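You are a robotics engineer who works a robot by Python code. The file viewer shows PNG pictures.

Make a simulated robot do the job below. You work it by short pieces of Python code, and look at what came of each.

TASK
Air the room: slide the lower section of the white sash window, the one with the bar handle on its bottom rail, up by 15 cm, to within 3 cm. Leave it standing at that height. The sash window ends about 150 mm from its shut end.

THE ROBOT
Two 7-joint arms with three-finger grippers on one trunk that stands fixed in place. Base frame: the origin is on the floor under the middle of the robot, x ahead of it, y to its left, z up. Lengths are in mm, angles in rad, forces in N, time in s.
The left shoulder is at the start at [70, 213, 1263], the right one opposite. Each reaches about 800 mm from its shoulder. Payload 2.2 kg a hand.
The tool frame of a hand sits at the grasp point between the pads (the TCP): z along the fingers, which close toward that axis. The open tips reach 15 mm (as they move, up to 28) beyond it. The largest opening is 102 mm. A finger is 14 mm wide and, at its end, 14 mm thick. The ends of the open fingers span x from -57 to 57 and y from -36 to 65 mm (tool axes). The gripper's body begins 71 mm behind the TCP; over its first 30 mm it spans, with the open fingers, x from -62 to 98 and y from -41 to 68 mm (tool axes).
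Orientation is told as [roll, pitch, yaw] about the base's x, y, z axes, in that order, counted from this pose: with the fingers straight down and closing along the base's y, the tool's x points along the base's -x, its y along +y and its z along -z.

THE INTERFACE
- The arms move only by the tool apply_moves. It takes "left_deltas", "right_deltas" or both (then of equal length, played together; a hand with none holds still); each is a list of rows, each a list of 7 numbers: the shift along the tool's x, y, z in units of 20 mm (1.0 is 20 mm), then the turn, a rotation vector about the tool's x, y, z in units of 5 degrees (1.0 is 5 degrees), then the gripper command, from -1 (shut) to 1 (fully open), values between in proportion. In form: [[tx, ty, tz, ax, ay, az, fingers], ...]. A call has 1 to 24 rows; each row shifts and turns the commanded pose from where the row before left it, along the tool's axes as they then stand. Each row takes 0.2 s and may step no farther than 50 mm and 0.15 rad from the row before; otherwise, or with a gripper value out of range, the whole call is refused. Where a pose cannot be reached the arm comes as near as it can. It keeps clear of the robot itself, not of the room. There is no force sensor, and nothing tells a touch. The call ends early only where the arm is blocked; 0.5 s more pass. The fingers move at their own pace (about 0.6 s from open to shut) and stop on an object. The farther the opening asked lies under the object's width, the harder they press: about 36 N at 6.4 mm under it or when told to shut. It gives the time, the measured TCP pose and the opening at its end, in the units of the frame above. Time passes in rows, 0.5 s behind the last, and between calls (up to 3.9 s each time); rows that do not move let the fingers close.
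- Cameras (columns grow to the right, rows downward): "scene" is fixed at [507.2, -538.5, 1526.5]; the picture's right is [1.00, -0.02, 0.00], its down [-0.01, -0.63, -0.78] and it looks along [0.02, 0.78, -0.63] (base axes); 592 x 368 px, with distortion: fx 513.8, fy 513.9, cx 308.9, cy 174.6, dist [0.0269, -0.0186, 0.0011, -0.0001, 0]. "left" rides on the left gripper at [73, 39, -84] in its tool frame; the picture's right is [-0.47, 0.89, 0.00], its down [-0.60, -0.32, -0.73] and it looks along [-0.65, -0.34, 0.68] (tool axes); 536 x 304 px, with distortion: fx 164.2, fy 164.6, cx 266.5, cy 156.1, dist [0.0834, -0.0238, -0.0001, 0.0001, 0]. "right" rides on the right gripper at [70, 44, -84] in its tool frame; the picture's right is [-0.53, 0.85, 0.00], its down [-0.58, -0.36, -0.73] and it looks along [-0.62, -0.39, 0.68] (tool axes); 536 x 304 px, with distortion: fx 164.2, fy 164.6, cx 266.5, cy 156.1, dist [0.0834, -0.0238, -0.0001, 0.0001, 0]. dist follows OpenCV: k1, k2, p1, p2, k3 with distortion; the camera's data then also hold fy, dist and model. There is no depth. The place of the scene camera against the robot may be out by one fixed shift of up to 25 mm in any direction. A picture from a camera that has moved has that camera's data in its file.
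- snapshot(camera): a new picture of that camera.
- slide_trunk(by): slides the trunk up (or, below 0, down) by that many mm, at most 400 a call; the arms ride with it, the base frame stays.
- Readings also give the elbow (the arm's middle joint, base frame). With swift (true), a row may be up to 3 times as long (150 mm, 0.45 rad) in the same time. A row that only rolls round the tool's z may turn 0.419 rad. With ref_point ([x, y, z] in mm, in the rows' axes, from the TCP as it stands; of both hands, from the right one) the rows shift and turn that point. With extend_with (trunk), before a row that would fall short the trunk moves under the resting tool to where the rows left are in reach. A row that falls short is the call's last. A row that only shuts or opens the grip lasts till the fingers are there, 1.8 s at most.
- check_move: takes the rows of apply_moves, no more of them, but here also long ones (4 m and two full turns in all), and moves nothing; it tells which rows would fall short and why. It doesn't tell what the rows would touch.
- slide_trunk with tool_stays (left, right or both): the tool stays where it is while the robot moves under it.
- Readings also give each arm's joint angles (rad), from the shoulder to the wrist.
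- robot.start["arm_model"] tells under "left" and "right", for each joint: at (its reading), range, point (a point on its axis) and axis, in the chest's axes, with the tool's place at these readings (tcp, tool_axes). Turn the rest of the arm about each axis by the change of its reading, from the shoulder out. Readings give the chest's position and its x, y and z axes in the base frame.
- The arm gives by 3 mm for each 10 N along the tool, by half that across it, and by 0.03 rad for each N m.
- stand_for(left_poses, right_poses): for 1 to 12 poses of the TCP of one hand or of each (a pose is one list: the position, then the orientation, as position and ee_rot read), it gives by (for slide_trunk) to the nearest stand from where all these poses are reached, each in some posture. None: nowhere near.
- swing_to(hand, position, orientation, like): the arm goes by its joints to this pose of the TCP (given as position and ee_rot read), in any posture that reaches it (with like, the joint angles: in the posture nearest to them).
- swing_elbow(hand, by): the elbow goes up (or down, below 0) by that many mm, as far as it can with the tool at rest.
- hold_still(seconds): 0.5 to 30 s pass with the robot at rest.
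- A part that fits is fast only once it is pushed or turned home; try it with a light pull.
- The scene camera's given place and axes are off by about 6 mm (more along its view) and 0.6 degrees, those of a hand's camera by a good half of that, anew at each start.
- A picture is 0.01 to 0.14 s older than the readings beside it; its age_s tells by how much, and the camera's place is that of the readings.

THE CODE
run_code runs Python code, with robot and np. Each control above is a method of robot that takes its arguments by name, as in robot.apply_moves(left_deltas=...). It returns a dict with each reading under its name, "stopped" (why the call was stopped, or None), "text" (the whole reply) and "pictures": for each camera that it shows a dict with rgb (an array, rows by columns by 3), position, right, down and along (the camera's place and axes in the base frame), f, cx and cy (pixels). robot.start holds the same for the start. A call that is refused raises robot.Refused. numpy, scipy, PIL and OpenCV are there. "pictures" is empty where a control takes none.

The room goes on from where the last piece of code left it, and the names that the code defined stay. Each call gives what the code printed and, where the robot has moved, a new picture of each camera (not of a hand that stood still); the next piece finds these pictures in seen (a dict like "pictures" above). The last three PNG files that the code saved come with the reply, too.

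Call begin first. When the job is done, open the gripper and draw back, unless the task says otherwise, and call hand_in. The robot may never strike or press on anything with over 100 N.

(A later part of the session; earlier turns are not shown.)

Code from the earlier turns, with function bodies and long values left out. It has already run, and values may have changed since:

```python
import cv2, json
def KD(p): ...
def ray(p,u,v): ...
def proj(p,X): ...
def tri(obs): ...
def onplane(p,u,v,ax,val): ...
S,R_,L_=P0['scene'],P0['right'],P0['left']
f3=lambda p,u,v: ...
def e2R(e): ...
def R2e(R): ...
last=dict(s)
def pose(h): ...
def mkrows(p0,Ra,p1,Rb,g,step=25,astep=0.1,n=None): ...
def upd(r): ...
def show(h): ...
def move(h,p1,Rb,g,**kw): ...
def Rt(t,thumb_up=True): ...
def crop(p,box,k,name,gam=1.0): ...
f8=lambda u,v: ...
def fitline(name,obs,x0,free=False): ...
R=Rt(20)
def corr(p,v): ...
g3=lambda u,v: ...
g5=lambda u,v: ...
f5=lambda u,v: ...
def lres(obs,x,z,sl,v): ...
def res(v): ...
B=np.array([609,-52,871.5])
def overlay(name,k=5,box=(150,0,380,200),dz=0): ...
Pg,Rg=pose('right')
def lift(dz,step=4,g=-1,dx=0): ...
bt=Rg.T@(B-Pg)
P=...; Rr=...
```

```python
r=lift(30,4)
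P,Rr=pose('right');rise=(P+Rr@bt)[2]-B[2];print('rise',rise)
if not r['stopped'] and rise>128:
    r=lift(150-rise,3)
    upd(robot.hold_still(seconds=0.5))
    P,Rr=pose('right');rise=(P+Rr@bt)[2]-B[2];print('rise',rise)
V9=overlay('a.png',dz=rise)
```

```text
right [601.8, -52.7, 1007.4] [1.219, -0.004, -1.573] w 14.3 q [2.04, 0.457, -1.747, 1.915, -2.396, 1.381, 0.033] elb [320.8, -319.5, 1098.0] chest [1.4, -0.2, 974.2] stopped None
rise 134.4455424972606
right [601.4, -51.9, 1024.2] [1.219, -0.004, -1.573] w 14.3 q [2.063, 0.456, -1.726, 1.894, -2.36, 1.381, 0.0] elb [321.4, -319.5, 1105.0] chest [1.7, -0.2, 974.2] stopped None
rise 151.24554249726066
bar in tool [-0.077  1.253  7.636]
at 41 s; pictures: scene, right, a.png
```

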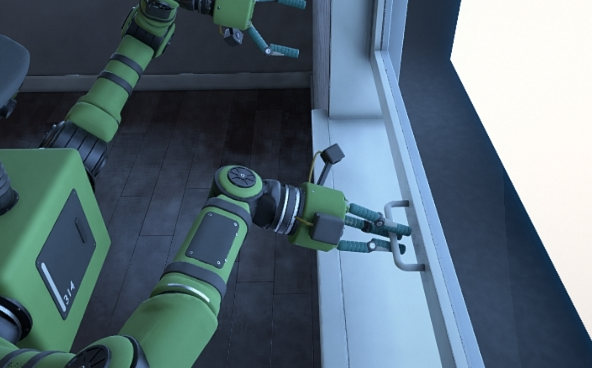

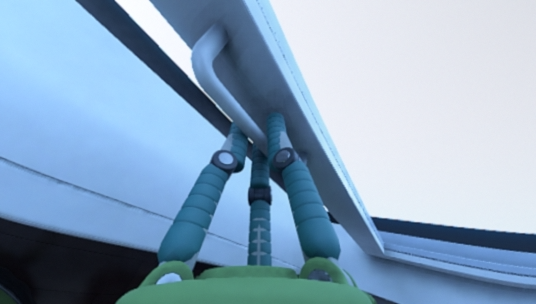

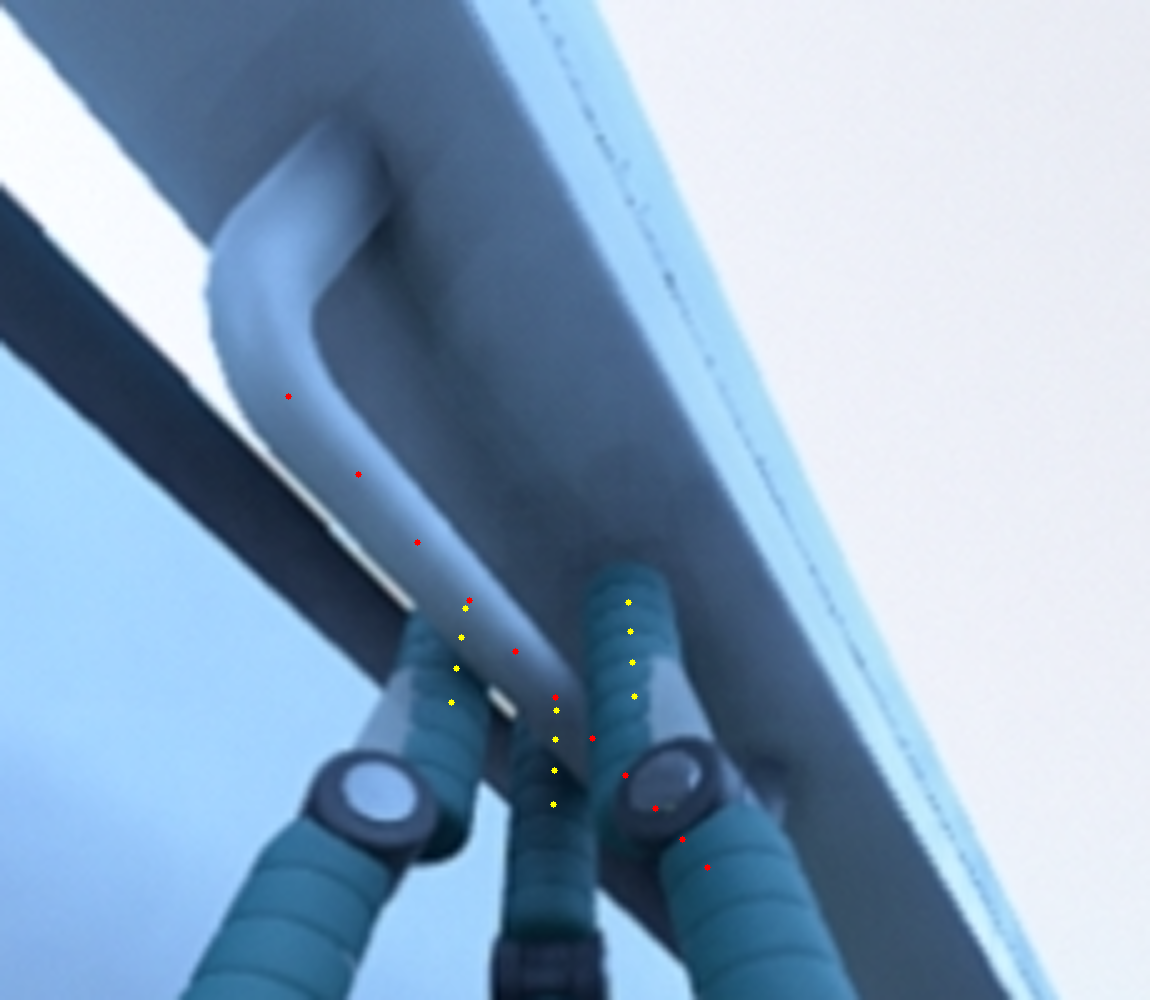

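```python
lift(-4,2)
upd(robot.apply_moves(right_deltas=[[0,0,-0.1,0,0,0,-0.6],[0,0,-0.1,0,0,0,-0.4],[0,0,0,0,0,0,-0.2]]));show('right')
upd(robot.hold_still(seconds=2));show('right')
V10=overlay('a.png',dz=151)
```

```text
right [601.4, -51.9, 1024.2] [1.227, -0.002, -1.573] w 14.3 q [2.059, 0.456, -1.726, 1.895, -2.37, 1.379, 0.005] elb [320.9, -319.5, 1104.8] chest [0.9, -0.2, 974.3] stopped None
right [593.9, -52.0, 1022.1] [1.227, 0.0, -1.573] w 38.8 q [2.059, 0.461, -1.726, 1.918, -2.372, 1.393, 0.019] elb [322.9, -321.7, 1104.9] chest [-0.3, 0.1, 975.0] stopped None
right [593.8, -51.2, 1021.7] [1.225, 0.0, -1.573] w 38.8 q [2.059, 0.459, -1.726, 1.918, -2.37, 1.393, 0.019] elb [322.9, -321.7, 1104.9] chest [-0.0, 0.1, 975.0] stopped None
bar in tool [-0.767  5.905 14.031]
at 44 s; pictures: scene, right, a.png
```

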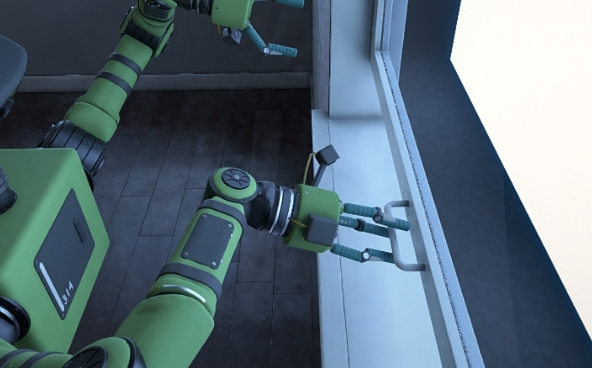

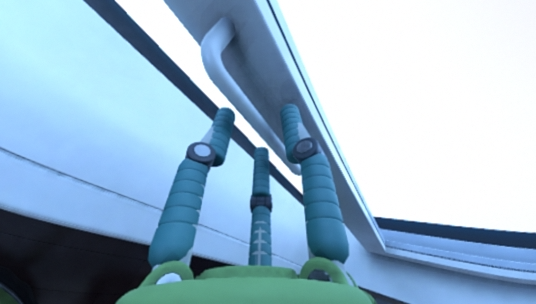

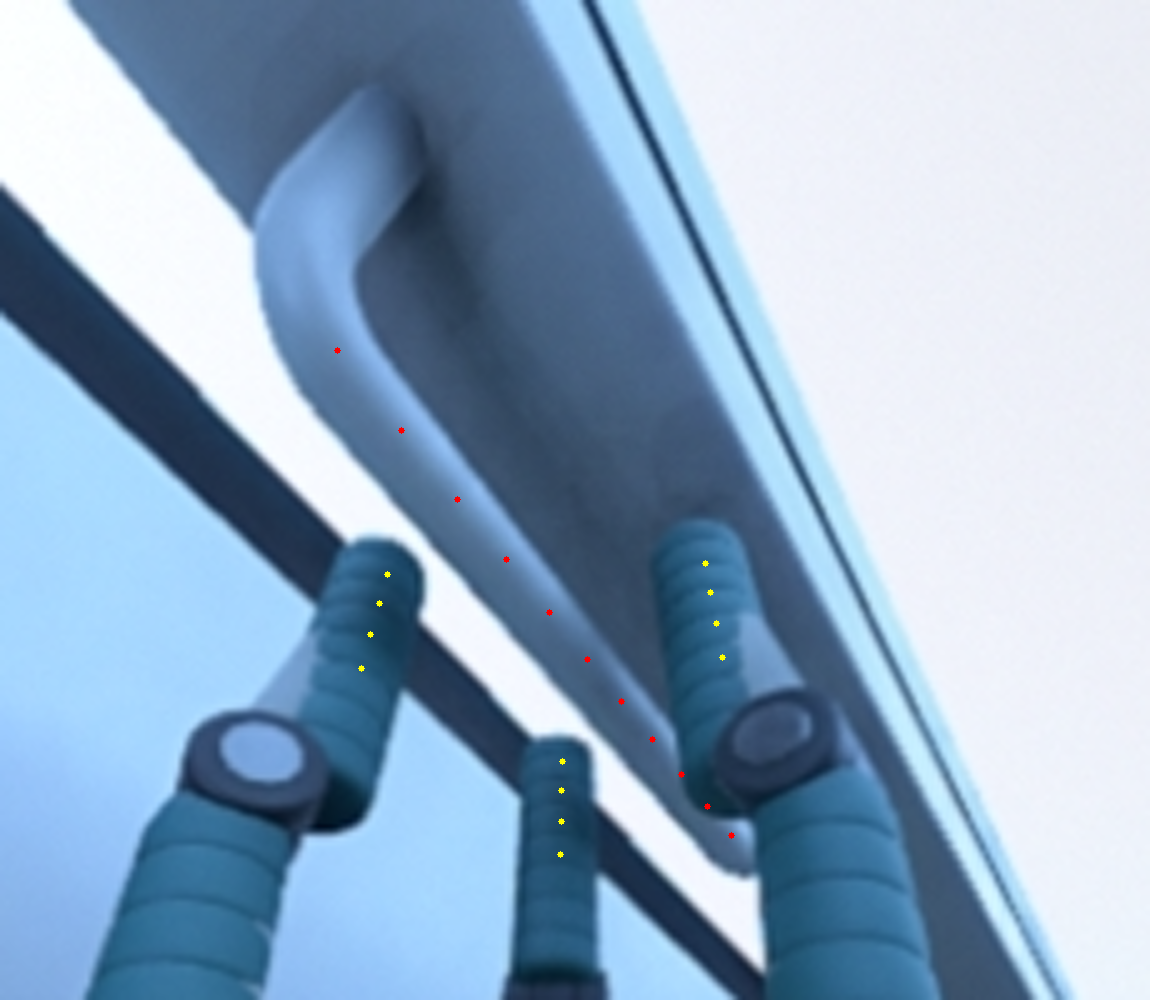

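```python
upd(robot.apply_moves(right_deltas=[[0,0,-0.4,0,0,0,-0.2]]*6+[[0,0,-0.8,0,0,0,-0.2]]*2+[[0,0,-0.8,0,0,0,1]]*3));show('right')
Sa=robot.snapshot(camera='scene')['pictures']['scene']
upd(robot.hold_still(seconds=10));show('right')
V11=overlay('a.png',dz=151)
Sb=robot.snapshot(camera='scene')['pictures']['scene']
crop(Sb,(350,180,450,290),10,'b.png')
ga=lambda p:cv2.cvtColor(p['rgb'][190:285,378:435],cv2.COLOR_RGB2GRAY).astype(np.float32)
print('drift px',cv2.phaseCorrelate(ga(Sa),ga(Sb)))
```

```text
right [475.5, -51.3, 1065.5] [1.228, 0.001, -1.572] w 100.0 q [2.234, 0.492, -1.566, 2.236, -2.124, 1.667, 0.145] elb [290.3, -332.6, 1148.0] chest [-0.3, 0.5, 975.9] stopped None
right [474.8, -51.7, 1066.9] [1.228, 0.001, -1.572] w 100.0 q [2.236, 0.49, -1.564, 2.234, -2.121, 1.667, 0.143] elb [290.3, -332.6, 1148.0] chest [-0.1, 0.5, 975.9] stopped None
bar in tool [ -0.183   3.291 141.316]
drift px ((-0.04358496774008813, 0.06241737083575316), 0.9926356359488434)
at 57 s; pictures: scene, right, a.png, b.png
```

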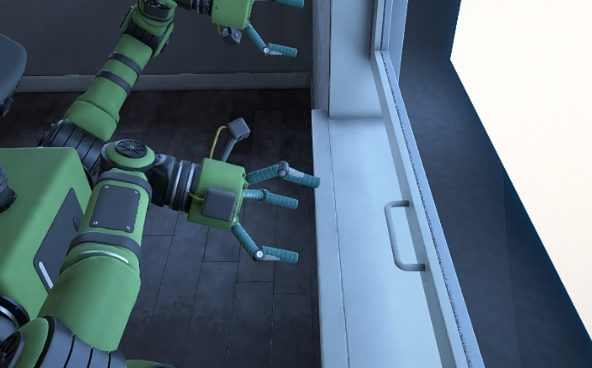

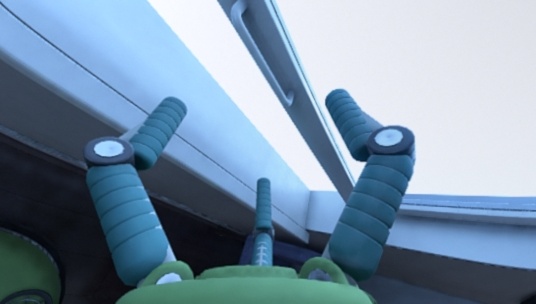

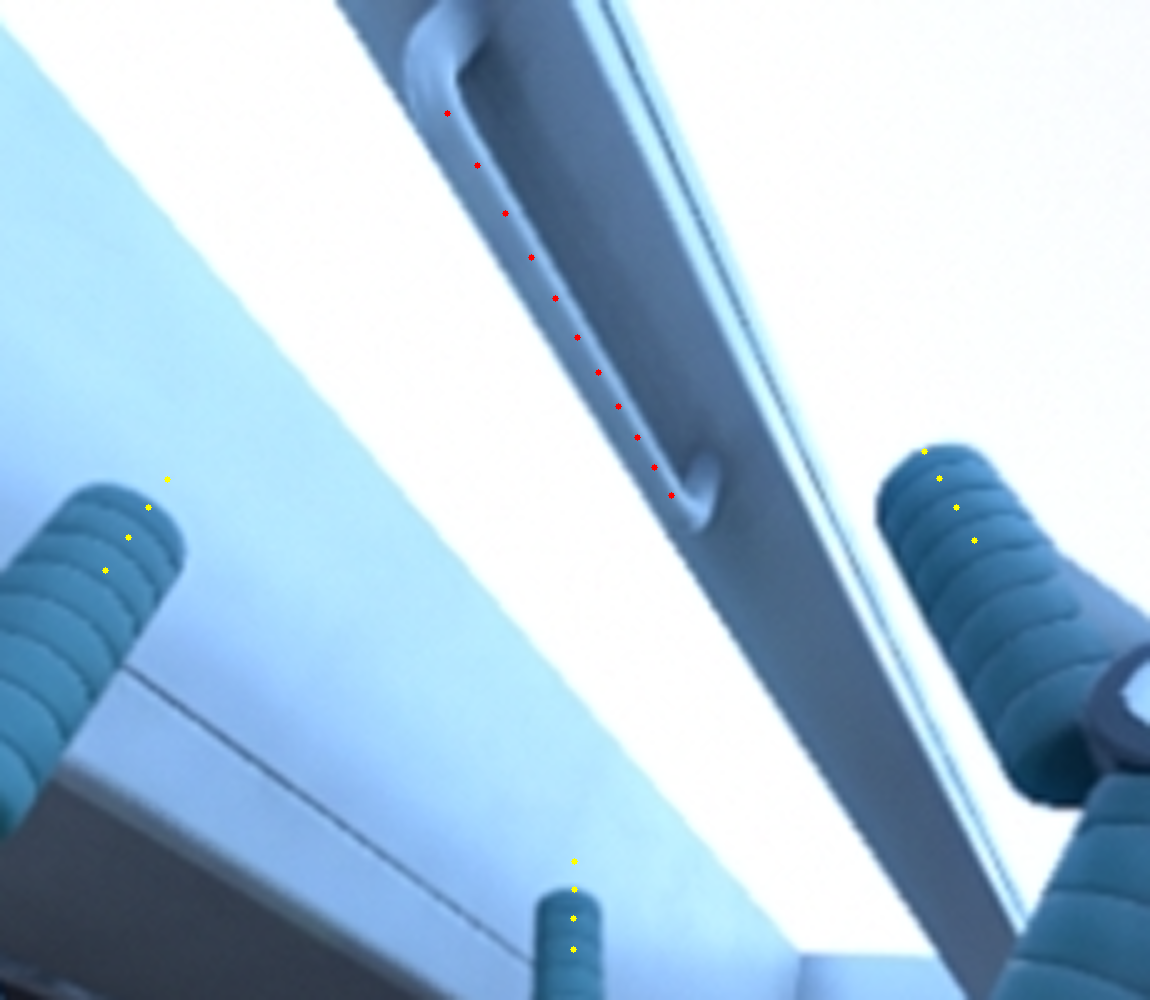

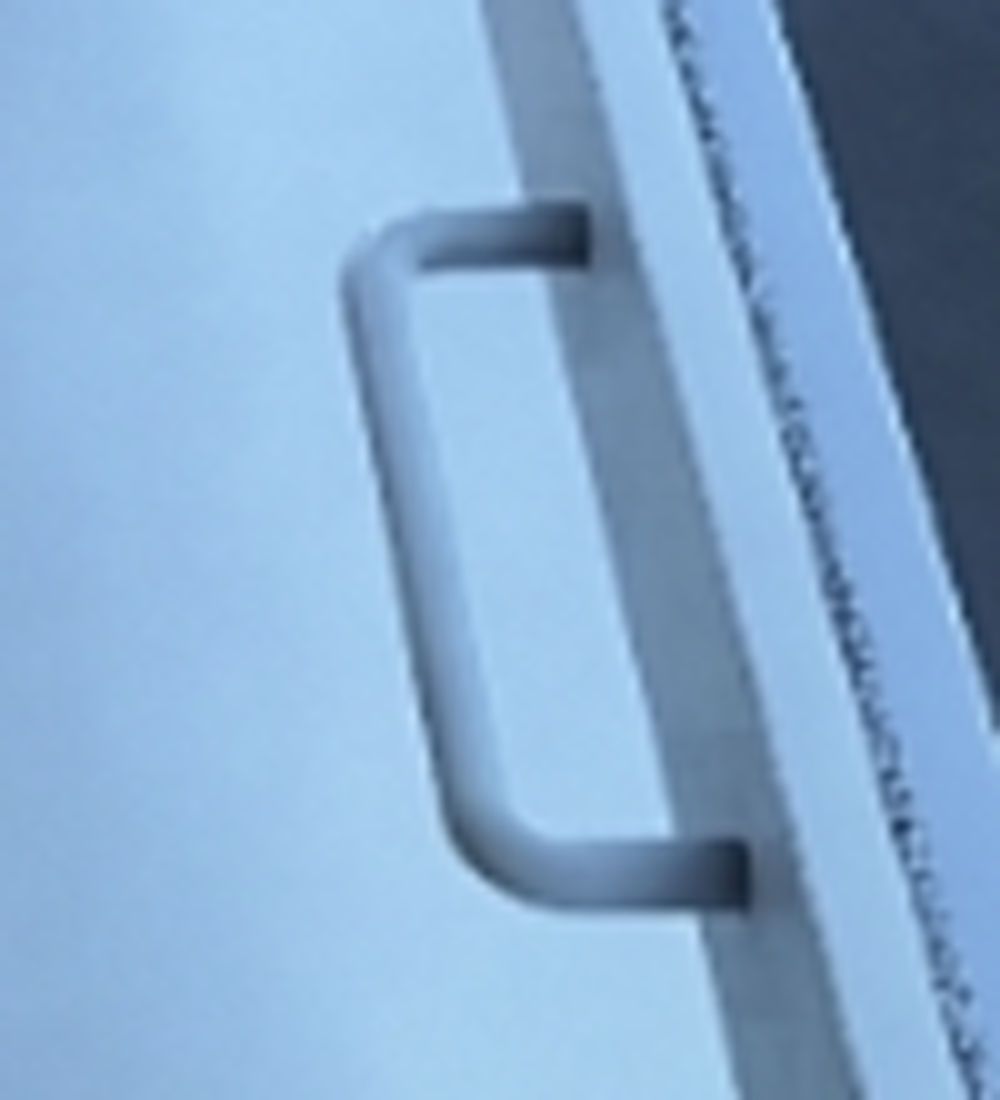

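```python
for (u0,v0),(u1,v1) in [((397.8,270.8),(408.5,203.0)),((410.7,335.2),(424.4,267.0))]:
    X0=onplane(S,u0,v0,2,873);X1=onplane(Sb,u1,v1,1,X0[1]);print(X0,X1,'rise',X1[2]-X0[2])
```

```text
[664.1  17.1 873. ] [ 663.6   17.1 1022.5] rise 149.5
[ 664.  -103.8  873. ] [ 663.2 -103.8 1021.8] rise 148.79999999999995
at 57 s; pictures: none, as the robot has not moved
```

Request:
hand_in()

```text
Handed in.
```

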